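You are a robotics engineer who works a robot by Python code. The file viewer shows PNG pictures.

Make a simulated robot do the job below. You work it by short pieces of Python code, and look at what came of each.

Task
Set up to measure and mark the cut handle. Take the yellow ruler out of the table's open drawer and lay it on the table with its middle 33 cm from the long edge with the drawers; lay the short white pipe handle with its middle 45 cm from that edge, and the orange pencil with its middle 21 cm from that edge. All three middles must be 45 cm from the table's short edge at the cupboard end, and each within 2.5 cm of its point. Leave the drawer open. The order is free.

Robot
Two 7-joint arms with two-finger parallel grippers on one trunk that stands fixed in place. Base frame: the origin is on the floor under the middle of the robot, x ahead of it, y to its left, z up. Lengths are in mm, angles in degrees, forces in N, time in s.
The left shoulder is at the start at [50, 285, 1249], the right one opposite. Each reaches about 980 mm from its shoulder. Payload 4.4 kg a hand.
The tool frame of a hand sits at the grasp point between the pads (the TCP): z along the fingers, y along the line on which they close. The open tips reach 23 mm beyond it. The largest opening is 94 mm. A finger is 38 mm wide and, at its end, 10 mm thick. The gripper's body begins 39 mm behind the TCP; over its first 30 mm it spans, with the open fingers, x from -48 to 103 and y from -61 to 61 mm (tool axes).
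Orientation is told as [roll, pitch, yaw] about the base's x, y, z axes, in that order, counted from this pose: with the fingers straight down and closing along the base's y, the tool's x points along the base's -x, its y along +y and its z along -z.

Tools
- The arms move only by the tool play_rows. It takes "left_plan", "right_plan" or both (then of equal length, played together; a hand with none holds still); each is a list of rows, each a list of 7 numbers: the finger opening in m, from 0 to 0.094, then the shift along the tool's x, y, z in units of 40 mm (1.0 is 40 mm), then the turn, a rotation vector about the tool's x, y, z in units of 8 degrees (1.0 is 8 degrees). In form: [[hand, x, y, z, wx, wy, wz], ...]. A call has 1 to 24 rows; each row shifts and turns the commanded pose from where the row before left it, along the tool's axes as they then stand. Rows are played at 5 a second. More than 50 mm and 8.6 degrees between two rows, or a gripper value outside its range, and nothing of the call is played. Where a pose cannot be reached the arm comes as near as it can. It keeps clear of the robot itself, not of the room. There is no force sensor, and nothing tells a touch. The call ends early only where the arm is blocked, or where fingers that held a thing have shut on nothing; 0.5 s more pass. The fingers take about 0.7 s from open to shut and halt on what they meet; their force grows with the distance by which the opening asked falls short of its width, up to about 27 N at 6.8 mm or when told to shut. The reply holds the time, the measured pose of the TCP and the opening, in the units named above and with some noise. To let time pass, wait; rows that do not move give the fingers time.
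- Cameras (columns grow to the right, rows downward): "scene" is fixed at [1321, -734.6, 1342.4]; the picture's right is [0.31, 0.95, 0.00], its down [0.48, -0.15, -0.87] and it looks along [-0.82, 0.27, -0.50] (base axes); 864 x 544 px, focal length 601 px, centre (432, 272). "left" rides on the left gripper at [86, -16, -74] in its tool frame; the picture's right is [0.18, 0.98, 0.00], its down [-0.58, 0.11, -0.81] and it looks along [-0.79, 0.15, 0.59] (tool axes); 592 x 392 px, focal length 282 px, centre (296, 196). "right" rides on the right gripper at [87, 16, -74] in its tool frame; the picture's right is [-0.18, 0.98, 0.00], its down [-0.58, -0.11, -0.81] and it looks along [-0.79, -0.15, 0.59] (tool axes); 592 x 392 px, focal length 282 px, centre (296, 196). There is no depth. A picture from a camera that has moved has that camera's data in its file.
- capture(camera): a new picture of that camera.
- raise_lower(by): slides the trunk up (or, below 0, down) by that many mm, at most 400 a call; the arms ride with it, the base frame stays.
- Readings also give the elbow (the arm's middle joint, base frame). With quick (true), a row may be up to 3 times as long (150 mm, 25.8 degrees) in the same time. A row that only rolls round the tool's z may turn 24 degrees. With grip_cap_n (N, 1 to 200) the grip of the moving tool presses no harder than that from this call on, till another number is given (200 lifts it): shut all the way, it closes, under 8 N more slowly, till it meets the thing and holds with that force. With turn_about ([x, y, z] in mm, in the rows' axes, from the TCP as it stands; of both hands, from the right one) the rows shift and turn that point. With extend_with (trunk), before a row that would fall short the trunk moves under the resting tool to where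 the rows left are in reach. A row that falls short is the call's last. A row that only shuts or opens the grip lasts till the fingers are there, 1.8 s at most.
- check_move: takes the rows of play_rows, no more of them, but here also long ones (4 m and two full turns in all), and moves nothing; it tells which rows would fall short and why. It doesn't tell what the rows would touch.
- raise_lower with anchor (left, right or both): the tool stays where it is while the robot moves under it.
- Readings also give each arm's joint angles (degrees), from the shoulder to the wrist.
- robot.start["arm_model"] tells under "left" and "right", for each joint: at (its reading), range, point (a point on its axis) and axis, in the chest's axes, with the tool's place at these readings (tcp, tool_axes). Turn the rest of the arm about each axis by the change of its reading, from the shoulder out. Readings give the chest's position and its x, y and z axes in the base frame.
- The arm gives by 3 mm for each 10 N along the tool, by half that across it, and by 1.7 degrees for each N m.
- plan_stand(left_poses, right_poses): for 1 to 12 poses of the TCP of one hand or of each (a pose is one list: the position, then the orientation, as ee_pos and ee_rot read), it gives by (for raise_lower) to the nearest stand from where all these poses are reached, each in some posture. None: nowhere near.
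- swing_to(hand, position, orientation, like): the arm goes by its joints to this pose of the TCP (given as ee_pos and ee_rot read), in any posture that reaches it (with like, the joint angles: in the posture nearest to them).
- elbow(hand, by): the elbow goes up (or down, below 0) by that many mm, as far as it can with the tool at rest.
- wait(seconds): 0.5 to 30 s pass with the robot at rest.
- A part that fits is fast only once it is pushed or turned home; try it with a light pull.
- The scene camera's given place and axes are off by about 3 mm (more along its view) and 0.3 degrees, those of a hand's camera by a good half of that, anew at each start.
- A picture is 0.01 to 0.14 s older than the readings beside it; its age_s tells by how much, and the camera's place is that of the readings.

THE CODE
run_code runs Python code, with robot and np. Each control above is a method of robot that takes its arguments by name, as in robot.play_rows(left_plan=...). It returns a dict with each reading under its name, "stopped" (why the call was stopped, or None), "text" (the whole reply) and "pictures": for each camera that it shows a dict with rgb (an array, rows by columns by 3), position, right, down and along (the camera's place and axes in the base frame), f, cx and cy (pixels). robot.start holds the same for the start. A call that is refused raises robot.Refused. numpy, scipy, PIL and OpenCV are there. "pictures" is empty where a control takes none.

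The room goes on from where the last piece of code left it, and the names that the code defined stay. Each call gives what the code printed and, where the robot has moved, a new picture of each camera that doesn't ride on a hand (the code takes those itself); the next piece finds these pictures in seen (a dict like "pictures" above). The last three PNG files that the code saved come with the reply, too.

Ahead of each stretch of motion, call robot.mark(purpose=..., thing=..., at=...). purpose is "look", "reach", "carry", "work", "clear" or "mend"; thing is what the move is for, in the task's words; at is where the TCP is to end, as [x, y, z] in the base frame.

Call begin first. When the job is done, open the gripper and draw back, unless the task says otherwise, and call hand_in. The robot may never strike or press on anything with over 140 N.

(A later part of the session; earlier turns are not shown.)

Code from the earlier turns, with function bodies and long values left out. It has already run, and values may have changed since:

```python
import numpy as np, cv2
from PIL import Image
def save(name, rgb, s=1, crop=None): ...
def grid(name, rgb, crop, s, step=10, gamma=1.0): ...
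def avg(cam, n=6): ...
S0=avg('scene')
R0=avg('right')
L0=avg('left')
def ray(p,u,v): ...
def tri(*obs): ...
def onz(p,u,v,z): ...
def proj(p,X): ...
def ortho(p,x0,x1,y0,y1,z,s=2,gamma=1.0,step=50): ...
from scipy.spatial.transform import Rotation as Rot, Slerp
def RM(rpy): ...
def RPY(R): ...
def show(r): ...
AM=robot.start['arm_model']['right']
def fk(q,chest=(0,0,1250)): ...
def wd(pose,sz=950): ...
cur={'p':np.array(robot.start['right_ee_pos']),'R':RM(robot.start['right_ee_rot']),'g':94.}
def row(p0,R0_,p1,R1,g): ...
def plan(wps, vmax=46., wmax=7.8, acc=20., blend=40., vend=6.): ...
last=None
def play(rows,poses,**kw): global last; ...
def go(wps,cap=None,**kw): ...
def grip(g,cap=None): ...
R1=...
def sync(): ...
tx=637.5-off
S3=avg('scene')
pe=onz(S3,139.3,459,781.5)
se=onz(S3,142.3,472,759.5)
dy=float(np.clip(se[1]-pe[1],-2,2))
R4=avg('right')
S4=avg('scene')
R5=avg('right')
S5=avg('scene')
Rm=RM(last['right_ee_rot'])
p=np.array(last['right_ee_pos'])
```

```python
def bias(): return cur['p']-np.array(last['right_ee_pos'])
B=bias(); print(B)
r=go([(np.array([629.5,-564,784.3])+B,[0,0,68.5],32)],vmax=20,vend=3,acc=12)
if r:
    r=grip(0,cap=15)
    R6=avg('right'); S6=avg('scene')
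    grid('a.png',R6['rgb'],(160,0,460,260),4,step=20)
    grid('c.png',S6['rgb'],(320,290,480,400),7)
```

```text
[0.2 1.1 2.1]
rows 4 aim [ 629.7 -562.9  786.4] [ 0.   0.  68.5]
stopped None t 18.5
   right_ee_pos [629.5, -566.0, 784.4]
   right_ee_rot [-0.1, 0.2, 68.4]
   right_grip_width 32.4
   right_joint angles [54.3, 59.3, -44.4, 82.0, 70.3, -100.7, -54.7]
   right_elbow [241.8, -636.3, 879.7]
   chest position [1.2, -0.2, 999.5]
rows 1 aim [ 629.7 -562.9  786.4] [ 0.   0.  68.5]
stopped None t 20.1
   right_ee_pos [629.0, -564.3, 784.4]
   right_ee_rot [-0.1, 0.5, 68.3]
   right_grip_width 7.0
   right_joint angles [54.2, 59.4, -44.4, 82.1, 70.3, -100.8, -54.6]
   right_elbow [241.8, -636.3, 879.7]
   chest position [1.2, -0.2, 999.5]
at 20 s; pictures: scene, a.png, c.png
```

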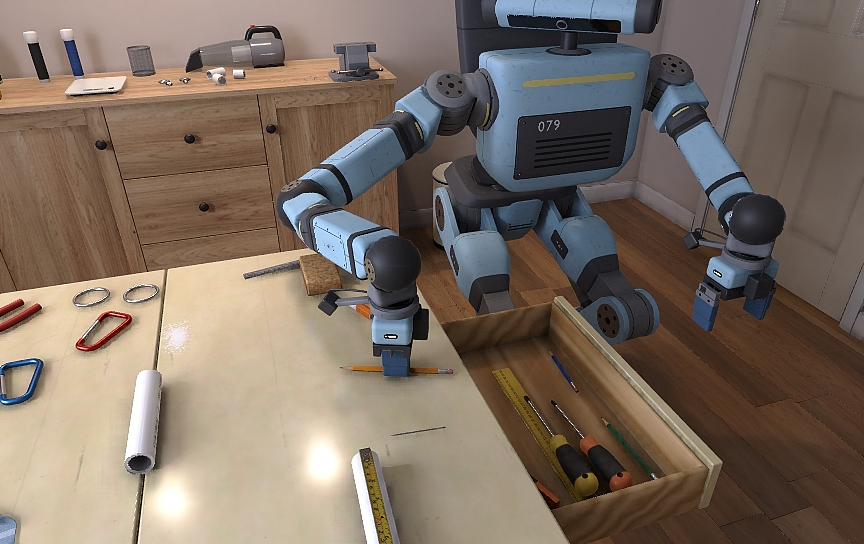

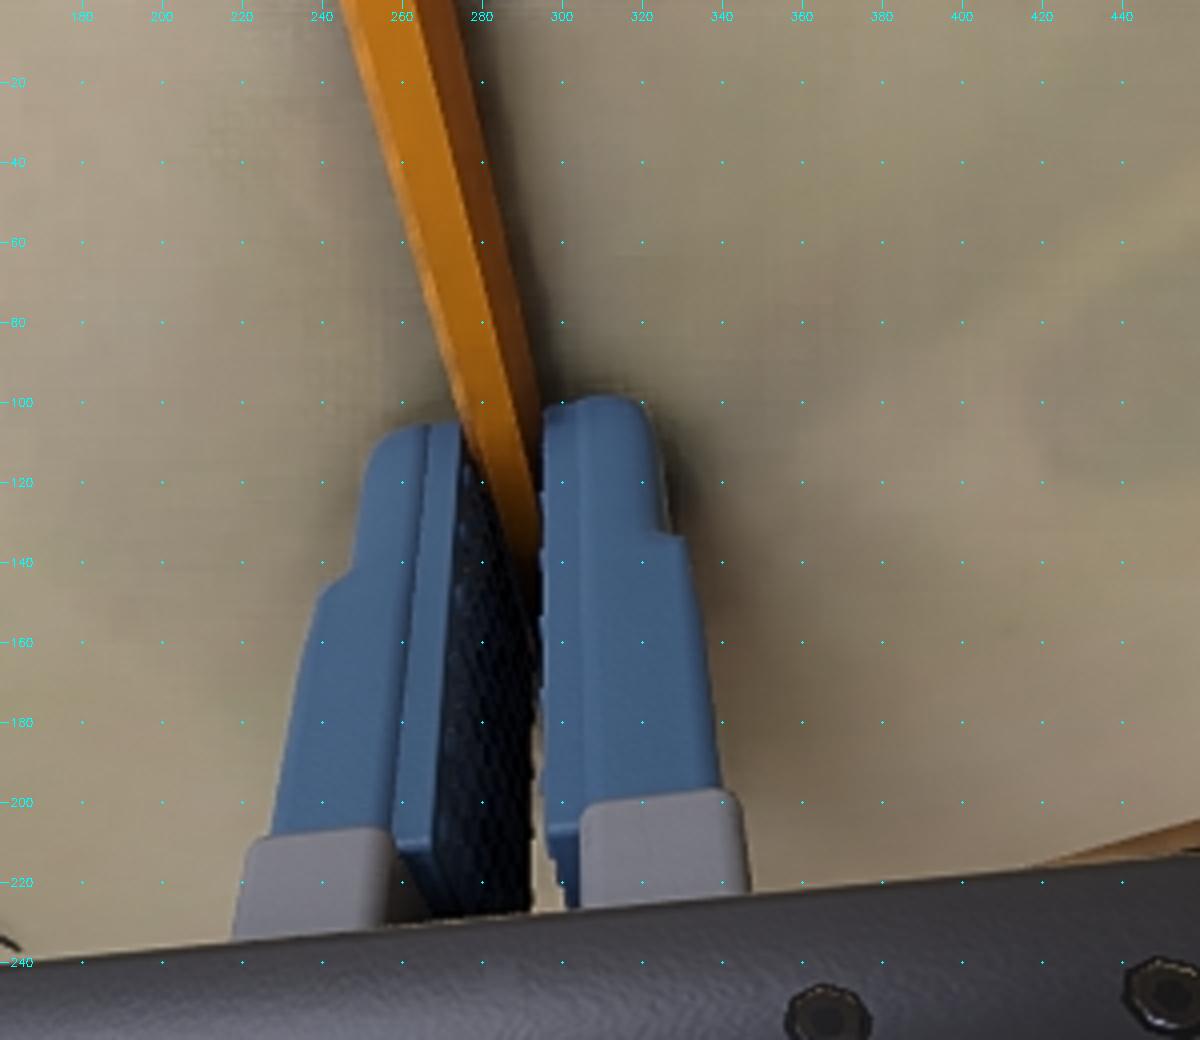

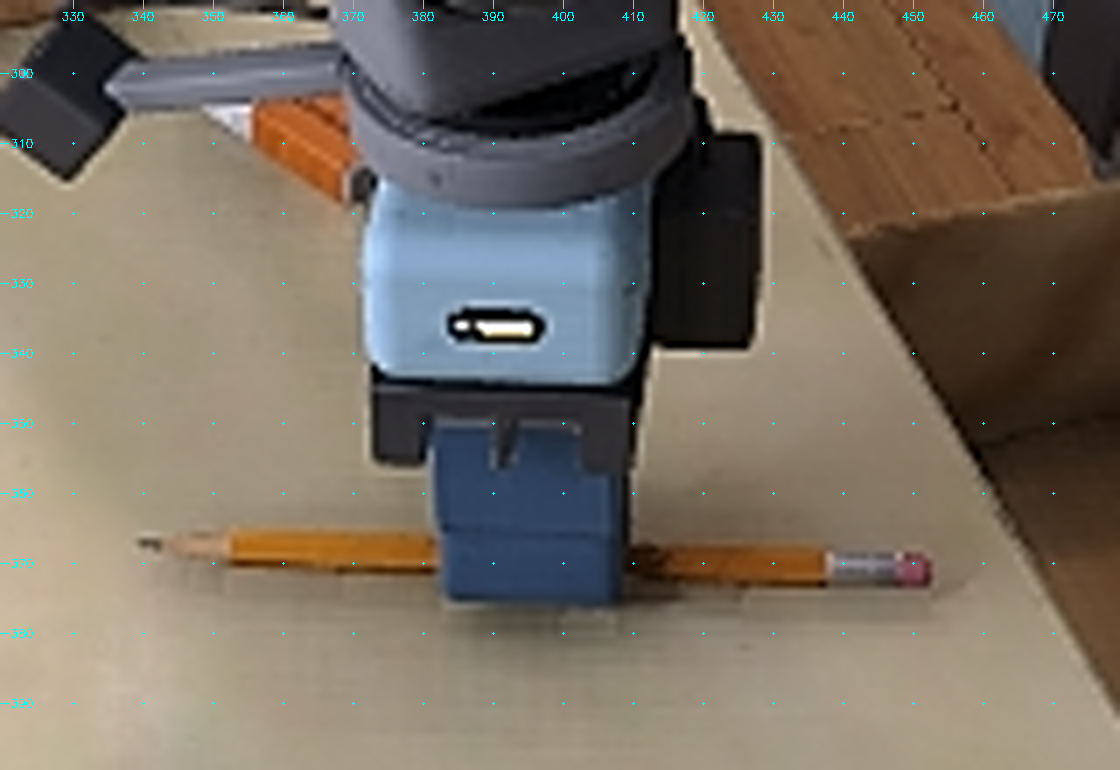

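```python
robot.mark(purpose='carry',thing='orange pencil',at=[637.5,-672,784.5])
B=np.array([0.3,1.2,2.0])
r=go([(np.array([630,-570,818])+B,[0,0,63],0),(np.array([637.5,-668,818])+B,[0,0,4],0),(np.array([637.5,-672,784.8])+B,[0,0,0],0)],vmax=36,wmax=7.8,vend=3,acc=14)
R7=avg('right'); S7=avg('scene')
grid('a.png',R7['rgb'],(160,0,460,260),4,step=20)
grid('c.png',S7['rgb'],(250,290,410,450),6)
```

```text
rows 13 aim [ 637.8 -670.8  786.8] [0. 0. 0.]
stopped None t 23.1
   right_ee_pos [638.6, -672.9, 786.8]
   right_ee_rot [0.0, 0.2, 0.0]
   right_grip_width 7.0
   right_joint angles [55.4, 58.9, -39.2, 66.6, 65.8, -101.0, -2.5]
   right_elbow [247.3, -638.6, 881.9]
   chest position [-0.3, 0.4, 998.5]
at 23 s; pictures: scene, a.png, c.png
```

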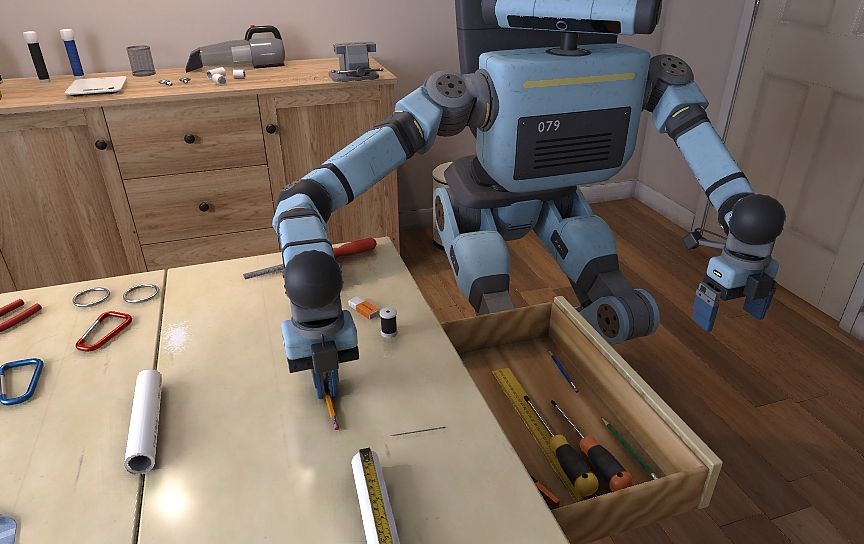

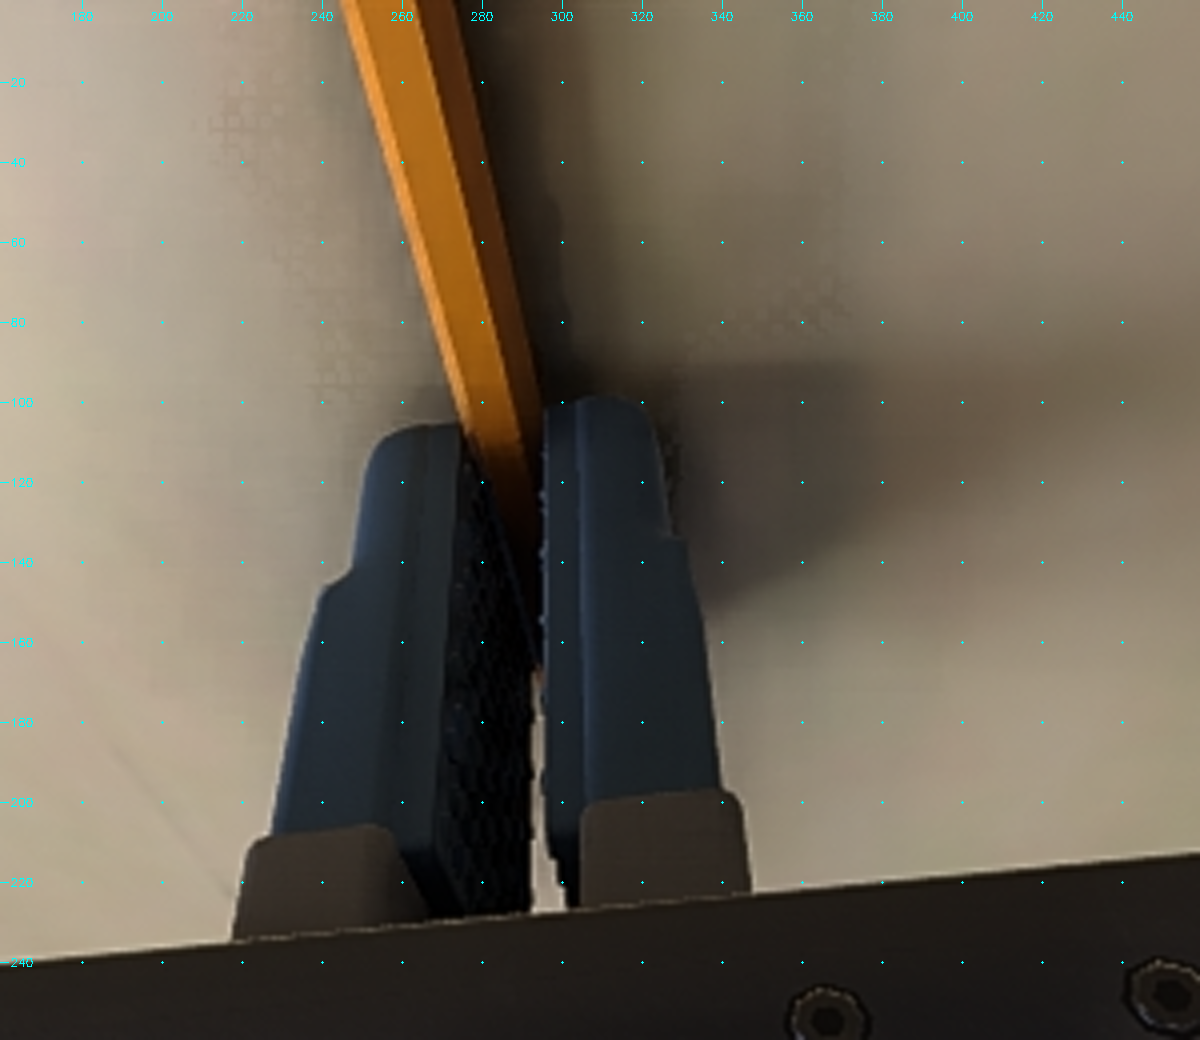

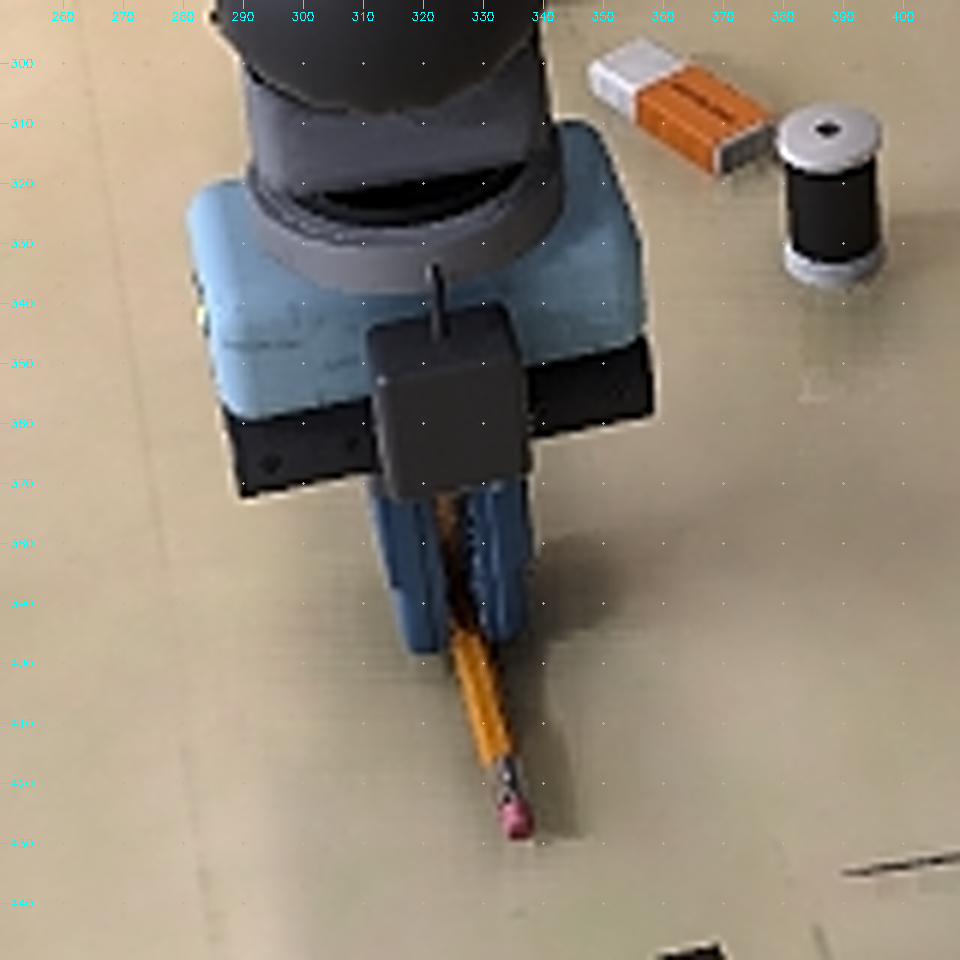

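```python
r=go([(cur['p']+[0,0,-2.4],[0,0,0],0)],vmax=5,vend=3,acc=5)
robot.mark(purpose='clear',thing='orange pencil',at=[637.5,-672,784.5])
r=grip(26)
from scipy.optimize import least_squares
RNG=np.array(AM['range']); MID=RNG.mean(1); HALF=(RNG[:,1]-RNG[:,0])/2
def swivel(pts):
    s,e,w=pts[1],pts[3],pts[5]; a=(w-s)/np.linalg.norm(w-s); dn=np.array([0,0,-1.]); dn=dn-a*(a@dn); dn/=np.linalg.norm(dn); out=np.cross(dn,a)
    return np.degrees(np.arctan2((e-s)@out,(e-s)@dn))
def ik(p,Rm,cz,sw,q0):
    def f(q):
        P,RR,pts=fk(q,(0,0,cz))
        return np.r_[P-p,Rot.from_matrix(Rm.T@RR).as_rotvec()*300,(swivel(pts)-sw)*3]
    s=least_squares(f,q0); return s.x,fk(s.x,(0,0,cz))[2],s.cost
for q in ([59.1, 62.6, -28.8, 34.2, 73.5, -72.2, -39.9],[57.6, 59.6, -44.0, 82.4, 71.2, -104.5, -55.0],[54.2, 59.4, -44.4, 82.1, 70.3, -100.8, -54.6],[55.4, 58.9, -39.2, 66.6, 65.8, -101.0, -2.5]):
    P,RR,pts=fk(q,(0,0,999)); s0=swivel(pts)
    cs=[(round(float((((ik(P,RR,999,s,q)[0]-MID)/HALF)**2).sum()),3),s) for s in range(20,130,10)]
    print(P.round(0),pts[3].round(0),round(s0,1),min(cs))
for cz in (999,1060,1100,1130):
    for p in ([780,-350,680],[760,-388,678],[708,-354,673],[638,-793,784]):
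        o=[]
        for sw in (45,60,90):
            q,pts,c=ik(np.array(p),RM([0,0,0]),cz,sw,[55,50,-40,60,60,-100,0]); o.append((pts[3].round(0).tolist(),round(q[5]),round(q[3])))
        print(cz,p,o)
```

```text
rows 1 aim [ 637.8 -670.8  784.4] [0. 0. 0.]
stopped None t 23.6
   right_ee_pos [636.9, -672.6, 785.1]
   right_ee_rot [0.0, 0.3, 0.0]
   right_grip_width 7.0
   right_joint angles [55.1, 59.0, -39.2, 66.8, 65.9, -100.8, -2.4]
   right_elbow [245.6, -637.4, 879.9]
   chest position [-0.5, 0.6, 998.6]
rows 1 aim [ 637.8 -670.8  784.4] [0. 0. 0.]
stopped None t 24.2
   right_ee_pos [637.5, -673.1, 784.2]
   right_ee_rot [0.0, 0.3, 0.0]
   right_grip_width 25.8
   right_joint angles [54.9, 59.0, -39.2, 66.8, 65.9, -100.7, -2.4]
   right_elbow [245.6, -637.4, 879.9]
   chest position [-0.4, 0.4, 998.5]
[ 619. -911.  800.] [ 232. -653.  910.] 54.6 (0.934, 30)
[ 629. -566.  822.] [ 247. -640.  891.] 66.8 (1.23, 70)
[ 629. -565.  784.] [ 242. -639.  879.] 68.5 (1.162, 70)
[ 639. -673.  787.] [ 246. -638.  882.] 64.1 (1.011, 60)
999 [780, -350, 680] [([390.0, -434.0, 802.0], -98, 54), ([395.0, -461.0, 836.0], -92, 54), ([411.0, -485.0, 918.0], -79, 54)]
999 [760, -388, 678] [([369.0, -462.0, 791.0], -99, 59), ([373.0, -492.0, 828.0], -93, 59), ([390.0, -519.0, 917.0], -79, 59)]
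999 [708, -354, 673] [([335.0, -478.0, 757.0], -103, 73), ([343.0, -515.0, 803.0], -96, 73), ([367.0, -548.0, 914.0], -79, 73)]
999 [638, -793, 784] [([287.0, -611.0, 880.0], -101, 43), ([275.0, -628.0, 907.0], -97, 43), ([267.0, -644.0, 972.0], -86, 42)]
1060 [780, -350, 680] [([386.0, -421.0, 847.0], -91, 48), ([393.0, -445.0, 876.0], -87, 48), ([412.0, -467.0, 948.0], -75, 48)]
1060 [760, -388, 678] [([364.0, -450.0, 834.0], -93, 53), ([370.0, -477.0, 867.0], -88, 53), ([391.0, -503.0, 947.0], -75, 53)]
1060 [708, -354, 673] [([325.0, -467.0, 799.0], -97, 69), ([336.0, -503.0, 842.0], -91, 69), ([368.0, -535.0, 944.0], -75, 69)]
1060 [638, -793, 784] [([287.0, -602.0, 918.0], -96, 40), ([277.0, -619.0, 942.0], -92, 40), ([274.0, -636.0, 1001.0], -82, 40)]
1100 [780, -350, 680] [([386.0, -409.0, 879.0], -87, 43), ([393.0, -431.0, 905.0], -83, 43), ([413.0, -451.0, 967.0], -72, 43)]
1100 [760, -388, 678] [([364.0, -439.0, 866.0], -88, 49), ([371.0, -464.0, 895.0], -84, 49), ([393.0, -488.0, 966.0], -72, 49)]
1100 [708, -354, 673] [([321.0, -458.0, 829.0], -93, 65), ([334.0, -492.0, 869.0], -87, 65), ([368.0, -523.0, 963.0], -72, 65)]
1100 [638, -793, 784] [([291.0, -594.0, 946.0], -92, 36), ([283.0, -609.0, 968.0], -88, 36), ([281.0, -627.0, 1021.0], -79, 36)]
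1130 [780, -350, 680] [([387.0, -398.0, 906.0], -83, 39), ([395.0, -417.0, 928.0], -79, 39), ([414.0, -434.0, 982.0], -70, 39)]
1130 [760, -388, 678] [([365.0, -429.0, 891.0], -85, 45), ([372.0, -452.0, 917.0], -81, 45), ([395.0, -474.0, 981.0], -70, 45)]
1130 [708, -354, 673] [([320.0, -451.0, 853.0], -90, 62), ([333.0, -483.0, 890.0], -84, 62), ([369.0, -513.0, 978.0], -70, 62)]
1130 [638, -793, 784] [([296.0, -586.0, 970.0], -89, 32), ([289.0, -601.0, 989.0], -85, 32), ([289.0, -618.0, 1036.0], -77, 32)]
at 24 s; pictures: scene
```

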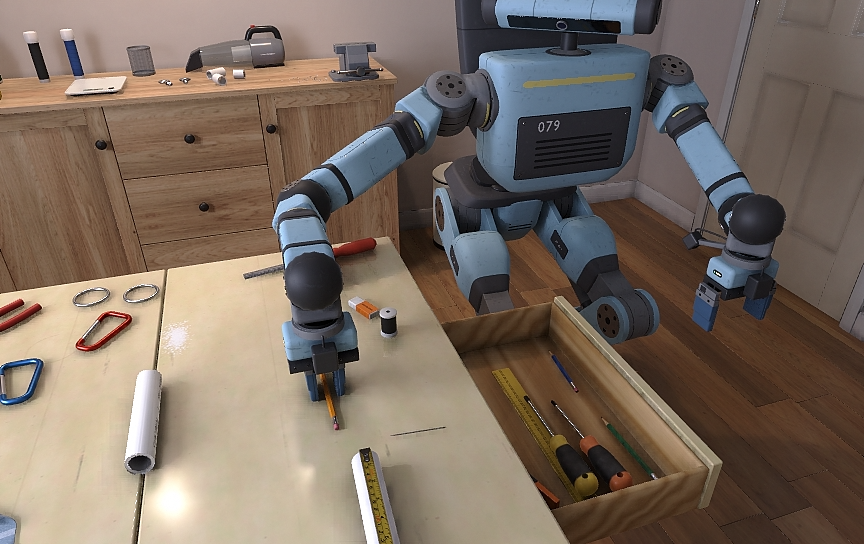

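```python
for p in ([780,-350,680],[708,-354,673]):
    o=[]
    for sw in range(10,100,10):
        q,pts,c=ik(np.array(p),RM([0,0,0]),1114,sw,[55,50,-40,60,60,-100,0]); o.append((round(float((((q-MID)/HALF)**2).sum()),3),sw,pts[3].round(0).tolist()))
    print(min(o), o[:4])
robot.mark(purpose='clear',thing='orange pencil',at=[637.5,-672,899])
last=robot.raise_lower(by=115); show(last)
cur['p']=cur['p']+[0,0,115]
R8=avg('right'); S8=avg('scene')
robot.mark(purpose='reach',thing='yellow screwdriver on the ruler',at=[775,-351,685])
r=go([([735,-400,860],[0,0,0],42),([762,-352,765],[0,0,0],42)],blend=45)
R9=avg('right'); S9=avg('scene')
grid('a.png',R9['rgb'],(100,0,500,240),4,step=20,gamma=0.7)
grid('b.png',S8['rgb'],(100,330,420,500),4,step=20)
```

```text
(1.156, 40, [384.0, -396.0, 884.0]) [(1.239, 10, [380.0, -336.0, 858.0]), (1.197, 20, [380.0, -357.0, 864.0]), (1.168, 30, [382.0, -377.0, 872.0]), (1.156, 40, [384.0, -396.0, 884.0])]
(0.949, 60, [333.0, -488.0, 878.0]) [(1.18, 10, [310.0, -347.0, 789.0]), (1.104, 20, [310.0, -381.0, 798.0]), (1.04, 30, [312.0, -413.0, 811.0]), (0.99, 40, [317.0, -442.0, 830.0])]
stopped None t 26.1
   right_ee_pos [638.7, -672.5, 897.0]
   right_ee_rot [0.0, 0.3, 0.0]
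   right_grip_width 25.9
   right_joint angles [55.3, 59.2, -40.2, 66.8, 66.5, -100.2, -2.2]
   right_elbow [243.2, -638.9, 998.0]
   chest position [0.7, 0.2, 1115.0]
rows 12 aim [ 762. -352.  765.] [0. 0. 0.]
stopped None t 28.9
   right_ee_pos [761.2, -353.6, 762.4]
   right_ee_rot [-0.3, 0.1, 0.1]
   right_grip_width 41.7
   right_joint angles [57.6, 27.4, -49.8, 56.8, 53.3, -92.3, 18.4]
   right_elbow [376.9, -463.7, 921.5]
   chest position [-0.4, -0.1, 1114.0]
at 29 s; pictures: scene, a.png, b.png
```

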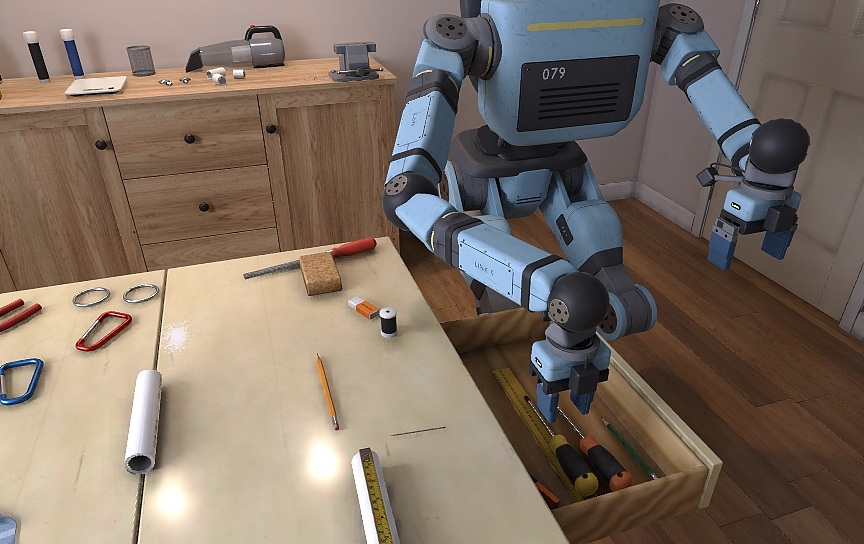

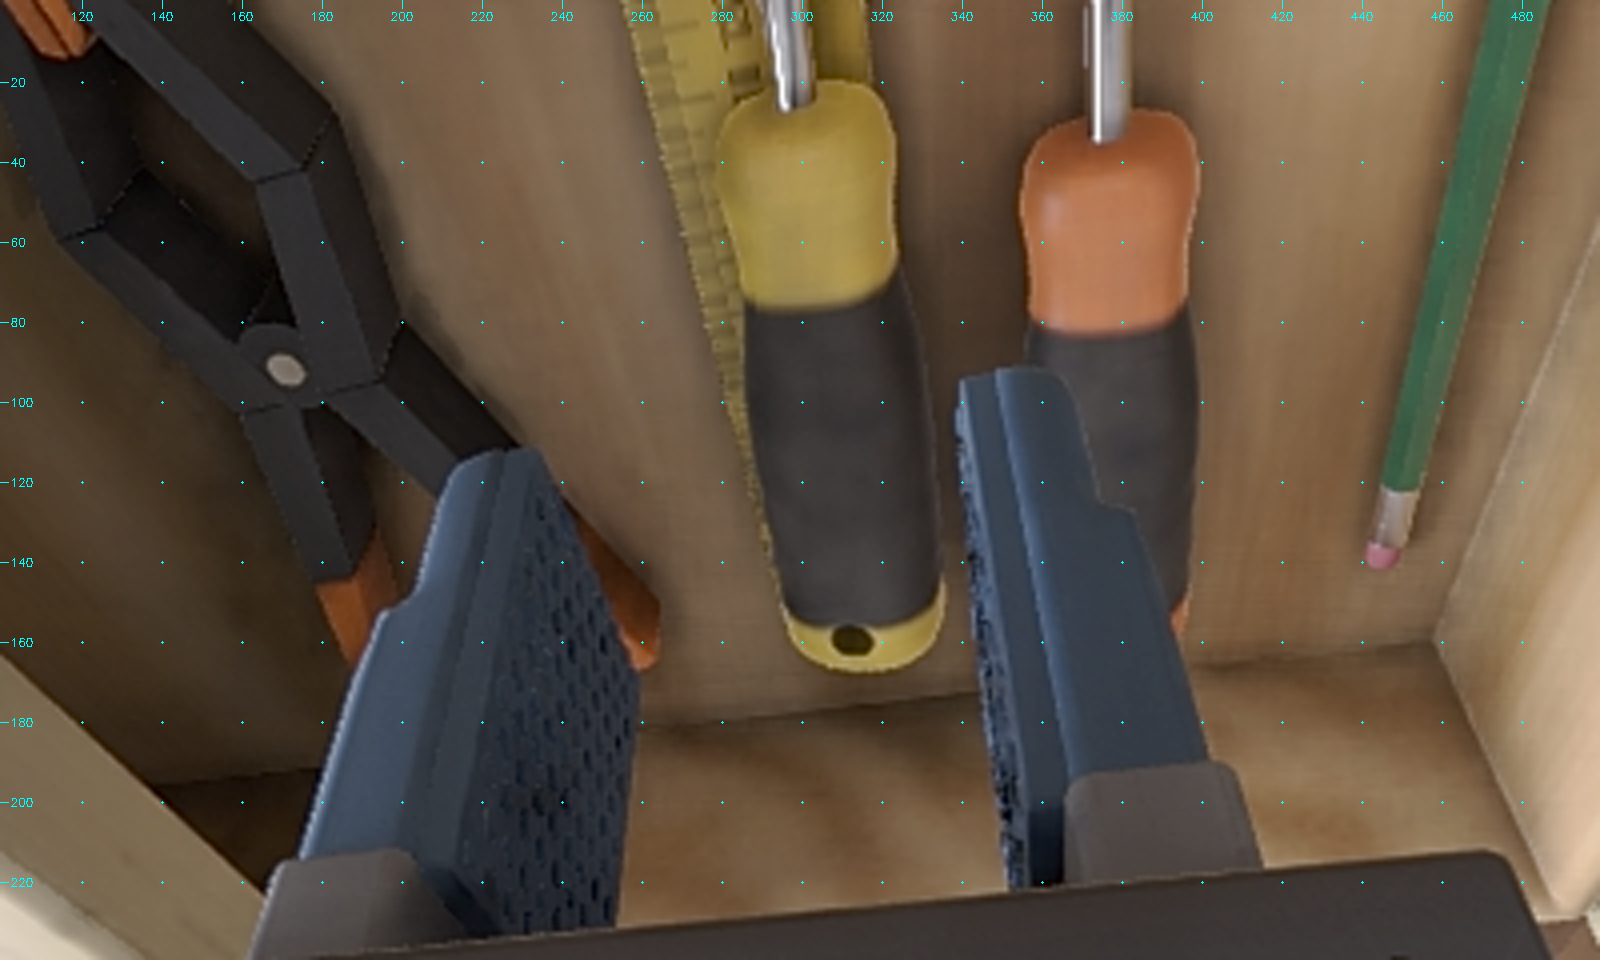

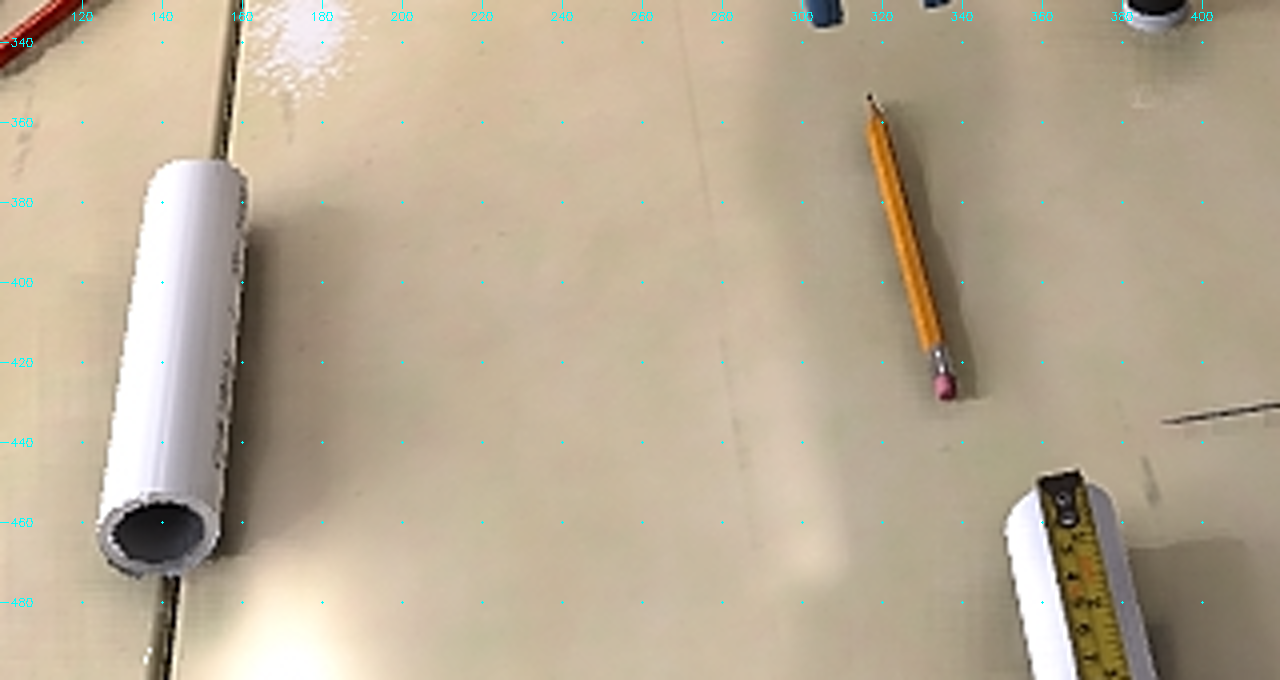

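```python
print('pencil',onz(S8,317,353.5,764),onz(S8,336,427,764))
print('hole',tri((S0,584.3,475.5),(R0,356,209.5),(L0,32,19.5),(R9,312.5,159.5)))
print('clamp pin',tri((R0,319.5,193),(R9,171,92)))
print('green end',tri((R0,398,201),(R9,445,140)))
print('floor corner',tri((R0,404,206.5),(R9,457.5,159.5)))
print('green ferrule',tri((S0,651.5,473.5),(R9,449.5,122)))
print('shaft root y',tri((S0,553,435.5),(R9,298,24)))
print('clamp tip',tri((S0,558,500),(R0,338,210),(L0,8,20),(R9,263.5,165)))
z=668
print('Y handle L',[onz(R9,*q,z).tolist() for q in [(279,42),(285.5,72),(286,100),(290,125),(295,153)]])
print('Y handle R',[onz(R9,*q,z).tolist() for q in [(323,35),(324,64),(331,95),(334.5,120),(335.5,147)]])
print('O handle L',[onz(R9,*q,665).tolist() for q in [(354.5,50),(357,78),(356,90)]])
print('O handle R',[onz(R9,*q,665).tolist() for q in [(399,42),(396,73),(399,100)]])
print('ruler L',[onz(R9,*q,651).tolist() for q in [(255,0),(270,60),(291,137)]],'R',onz(R9,315,0,653))
print('clamp bottom edge',[onz(R9,*q,650).tolist() for q in [(183,28),(200,79),(228,109),(264,150)]])
print('clamp top edge',[onz(R9,*q,668).tolist() for q in [(175,42),(195,94),(263.5,165)]])
Image.fromarray(np.hstack([ortho(R9,700,920,-480,-260,651,3.5,0.7,20),ortho(R9,700,920,-480,-260,668,3.5,0.7,20)])).save('b.png')
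grid('a.png',R9['rgb'],(0,0,592,260),2.5,step=20,gamma=0.7)
```

```text
pencil [ 555.7 -675.6  764. ] [ 721.8 -675.2  764. ]
hole (array([ 836.2, -353.7,  682.6]), [3.0, 2.3, 3.1, 0.2])
clamp pin (array([ 768.4, -438.9,  670.7]), [0.2, 0.2])
green end (array([ 863.2, -241.1,  654.1]), [0.7, 0.7])
floor corner (array([ 892.7, -222.7,  653.4]), [1.5, 1.5])
green ferrule (array([ 840.8, -244.9,  655.4]), [1.2, 1.2])
shaft root y (array([ 742.3, -351.2,  668. ]), [2.6, 2.6])
clamp tip (array([ 851.5, -399.6,  667.8]), [4.0, 3.1, 3.0, 0.8])
Y handle L [[751.1, -361.4, 668.0], [769.7, -361.6, 668.0], [789.8, -365.5, 668.0], [811.5, -367.1, 668.0], [841.2, -368.8, 668.0]]
Y handle R [[751.8, -335.9, 668.0], [768.9, -337.1, 668.0], [791.4, -334.7, 668.0], [812.9, -333.8, 668.0], [840.4, -335.0, 668.0]]
O handle L [[765.2, -318.2, 665.0], [783.9, -316.9, 665.0], [792.7, -317.6, 665.0]]
O handle R [[765.2, -292.3, 665.0], [784.9, -292.1, 665.0], [806.0, -288.1, 665.0]]
ruler L [[733.5, -372.0, 651.0], [769.0, -372.5, 651.0], [838.3, -371.8, 651.0]] R [ 739.1 -338.3  653. ]
clamp bottom edge [[740.3, -420.4, 650.0], [773.9, -425.4, 650.0], [801.8, -415.2, 650.0], [850.1, -399.4, 650.0]]
clamp top edge [[740.2, -420.7, 668.0], [774.1, -425.2, 668.0], [850.8, -398.7, 668.0]]
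at 29 s; pictures: b.png, a.png
```

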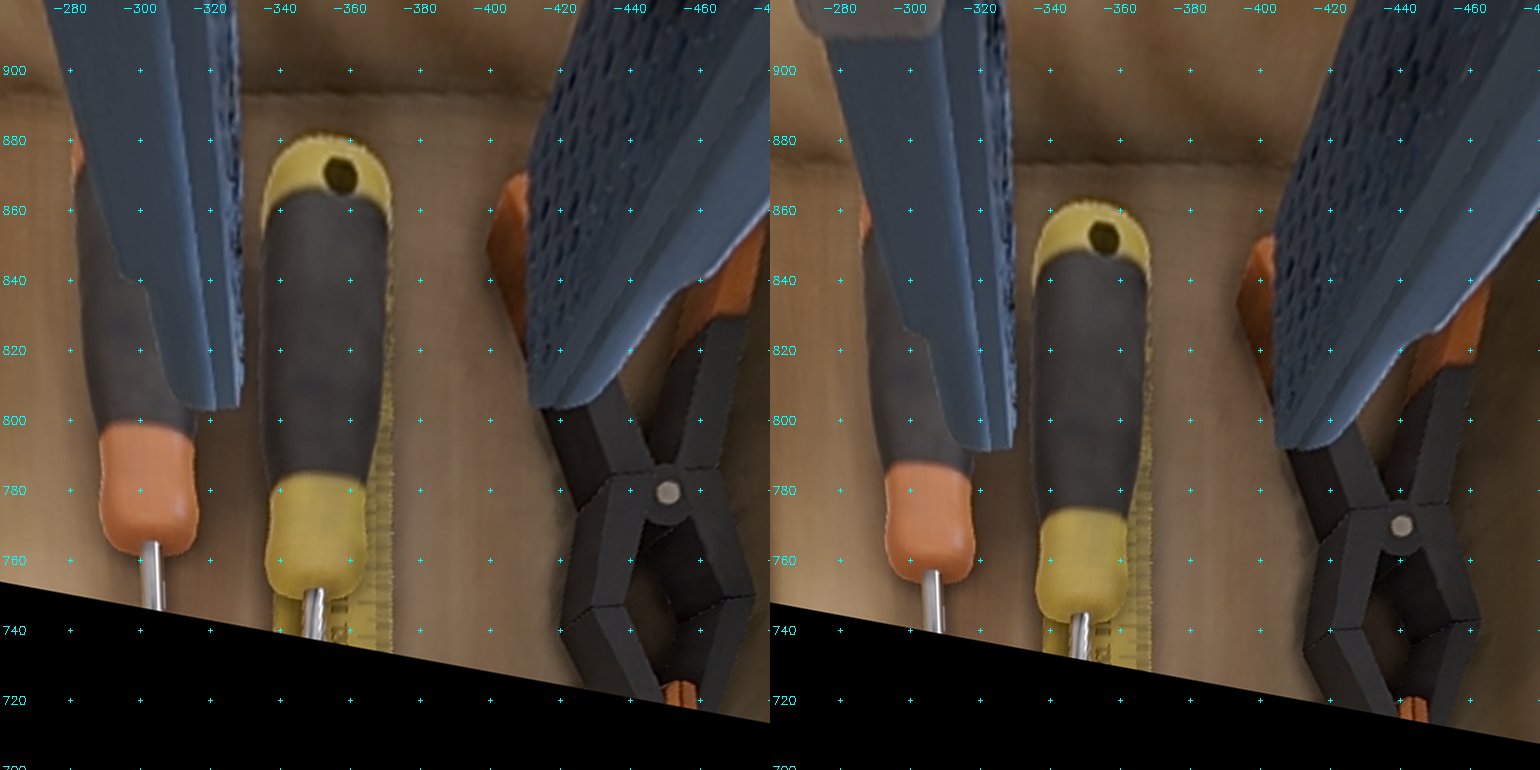

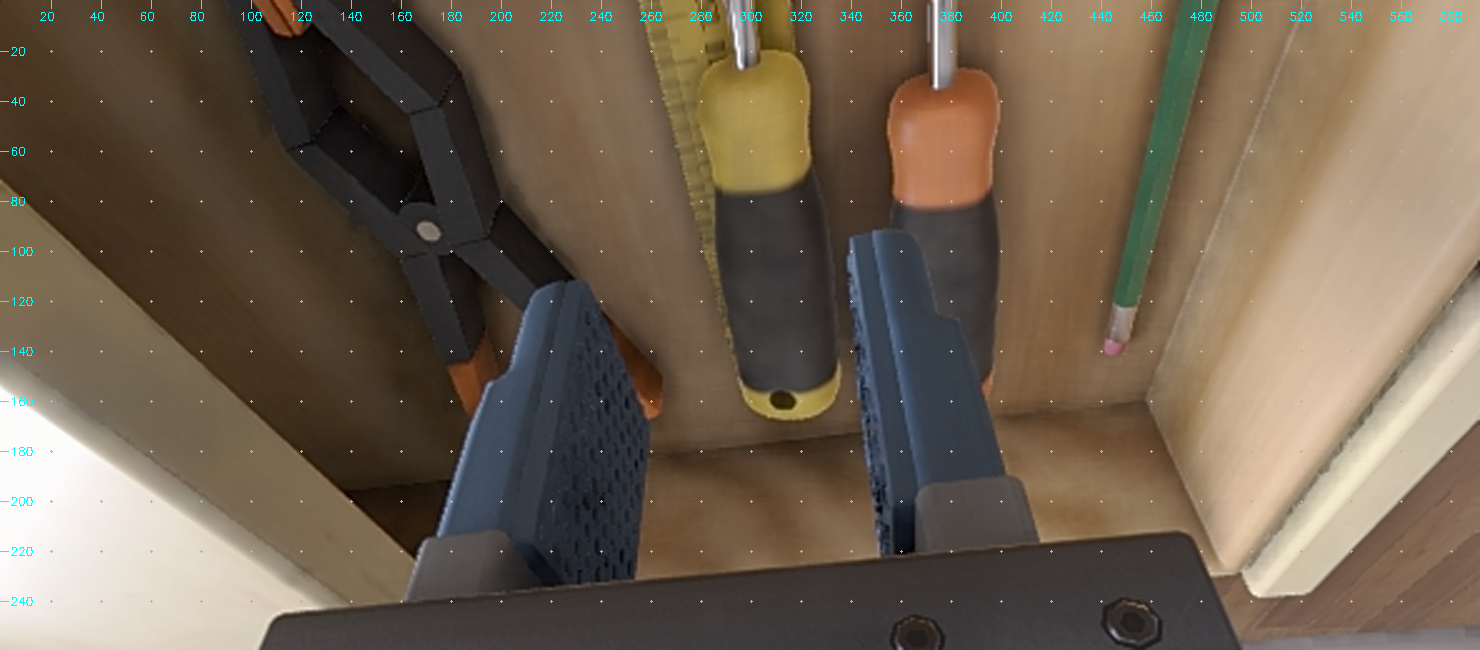

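```python
c=robot.capture(camera='right'); print(c.keys())
def meas(n=6):
    cs=[robot.capture(camera='right') for _ in range(n)]
    if 'right_ee_pos' in cs[0]:
        return np.mean([c['right_ee_pos'] for c in cs],0), np.mean([c['right_ee_rot'] for c in cs],0)
    return np.array(last['right_ee_pos']),np.array(last['right_ee_rot'])
mp,mr=meas(); print(mp,mr,R9['position'])
B=cur['p']-mp; print(B)
robot.mark(purpose='reach',thing='yellow screwdriver on the ruler',at=[760,-349,682])
r=go([(np.array([760,-349,715])+B,[0,0,-1.9],34),(np.array([760,-349,682])+B,[0,0,-1.9],34)],vmax=24,vend=3,acc=12,blend=15)
R10=avg('right'); S10=avg('scene')
grid('a.png',R10['rgb'],(100,0,500,240),4,step=20,gamma=0.7)
grid('b.png',S10['rgb'],(470,350,690,520),5,step=20,gamma=0.7)
```

```text
dict_keys(['stopped', 'text', 'taken', 'pictures'])
[ 761.2 -353.6  762.4] [-0.3  0.1  0.1] [ 675.5 -337.1  836.3]
[0.8 1.6 2.6]
rows 6 aim [ 760.8 -347.4  684.6] [ 0.   0.  -1.9]
stopped None t 30.4
   right_ee_pos [760.5, -350.4, 681.9]
   right_ee_rot [-0.3, 0.2, -1.7]
   right_grip_width 33.9
   right_joint angles [54.2, 23.8, -50.2, 48.9, 50.9, -84.7, 17.2]
   right_elbow [374.5, -440.7, 896.0]
   chest position [-0.4, -0.1, 1114.0]
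at 30 s; pictures: scene, a.png, b.png
```

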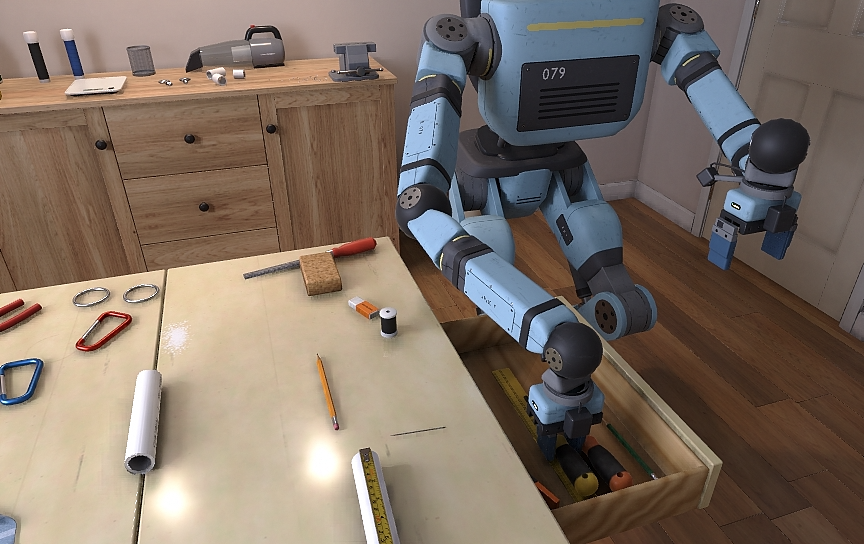

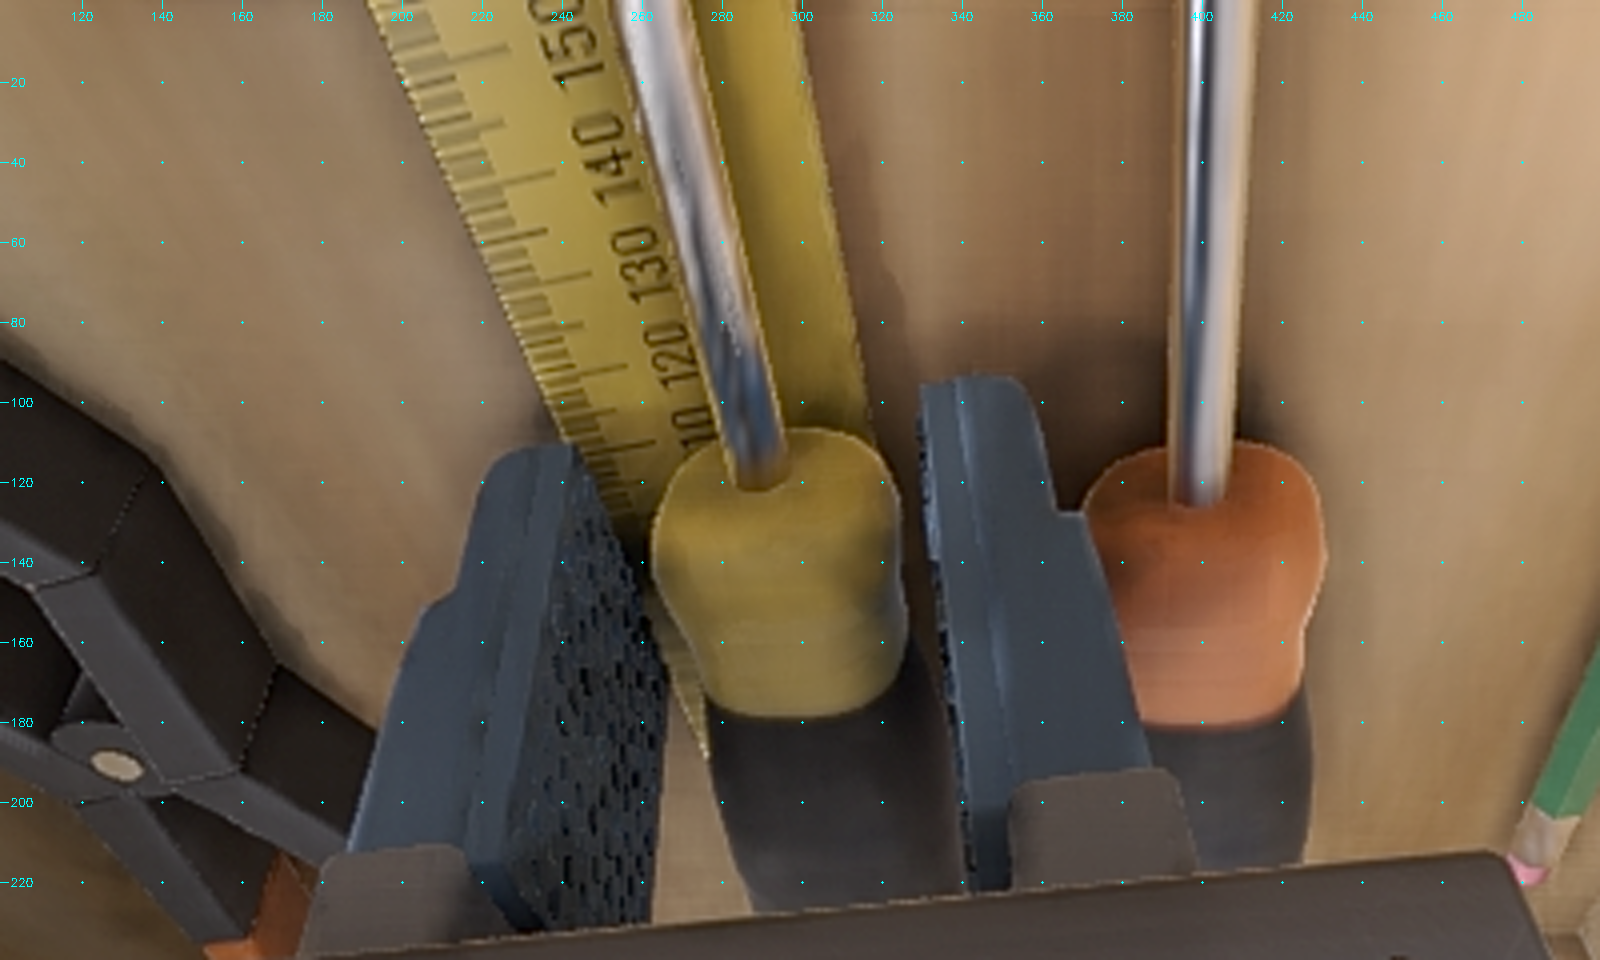

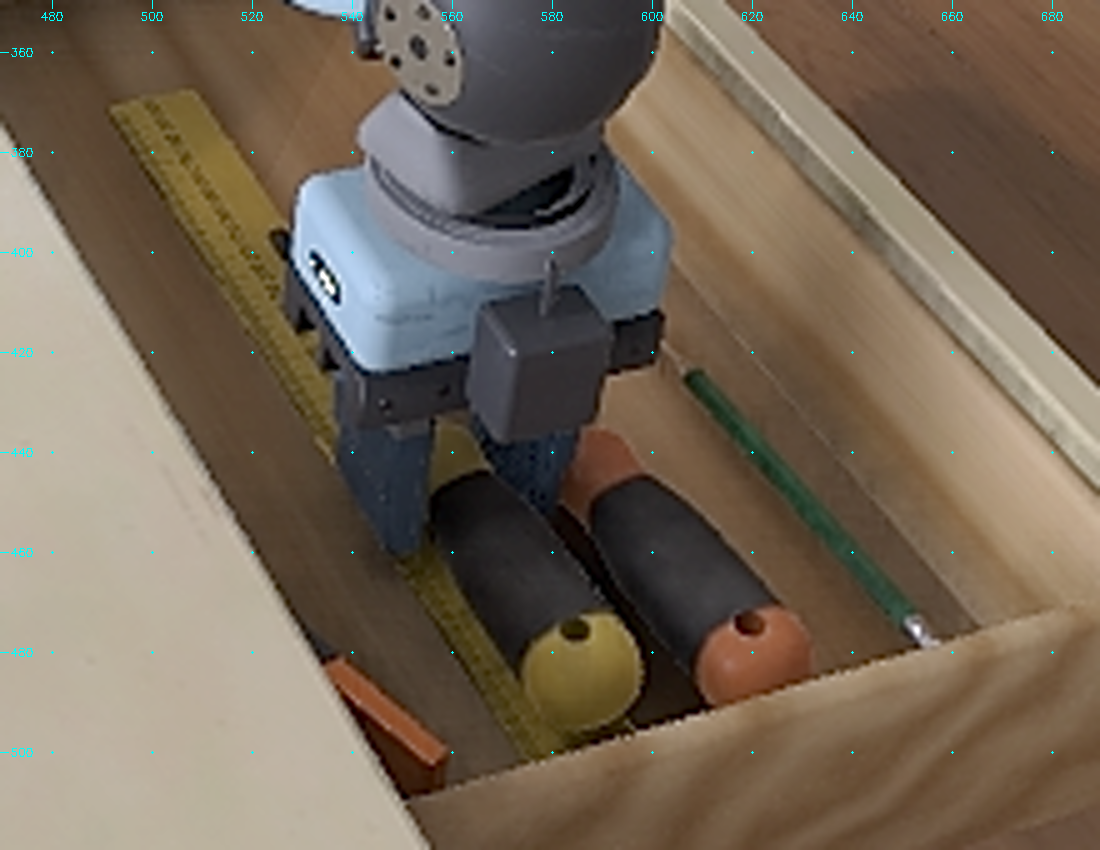

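```python
for z in (651,653,655):
    print(z,[onz(R10,*q,z)[:2].tolist() for q in [(226.5,11.5),(238,42.5),(247,68),(256,91),(263.5,110)]])
print('ruler edges',onz(R10,191.5,0,651),onz(R10,237,98,651),onz(R10,276,189,651),onz(R10,298.5,0,653),onz(R10,318,108,653))
print('pin',tri((R10,129,191),(R9,171,92)),'clamp bottom',tri((R10,169,165),(R9,200,79)),tri((R10,139,116),(R9,183,28)),'clamp top',tri((R10,160,192),(R9,195,94)))
print('shaft',onz(R10,261,0,664),onz(R10,289.5,116,666),tri((R10,289.5,116),(R9,298,23.5)))
r=grip(0,cap=25)
R11=avg('right'); S11=avg('scene')
grid('a.png',R11['rgb'],(100,0,500,240),4,step=20,gamma=0.7)
grid('b.png',S11['rgb'],(470,350,690,520),5,step=20,gamma=0.7)
```

```text
651 [[708.9, -363.1], [719.3, -363.1], [729.3, -363.3], [739.7, -363.1], [749.6, -362.9]]
653 [[708.2, -362.5], [718.5, -362.5], [728.2, -362.7], [738.5, -362.5], [748.2, -362.3]]
655 [[707.6, -361.9], [717.6, -361.9], [727.2, -362.1], [737.3, -361.9], [746.8, -361.8]]
ruler edges [ 703.3 -373.   651. ] [ 741.2 -372.3  651. ] [ 807.2 -373.   651. ] [ 710.1 -338.5  653. ] [ 752.3 -338.6  653. ]
pin (array([ 767.8, -438.2,  671.6]), [0.0, 0.0]) clamp bottom (array([ 772.8, -424.5,  652. ]), [0.1, 0.1]) (array([ 739.6, -419.2,  652.4]), [0.2, 0.2]) clamp top (array([ 772.1, -423.4,  671.4]), [0.1, 0.1])
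shaft [ 704.1 -348.3  664. ] [ 744.  -349.3  666. ] (array([ 744.1, -349.1,  666. ]), [0.2, 0.2])
rows 1 aim [ 760.8 -347.4  684.6] [ 0.   0.  -1.9]
stopped None t 31.0
   right_ee_pos [760.5, -350.3, 681.8]
   right_ee_rot [-0.3, 0.2, -2.2]
   right_grip_width 27.4
   right_joint angles [54.2, 23.8, -50.1, 48.9, 50.8, -84.7, 17.6]
   right_elbow [374.5, -440.7, 896.0]
   chest position [-0.4, -0.1, 1114.0]
at 31 s; pictures: scene, a.png, b.png
```

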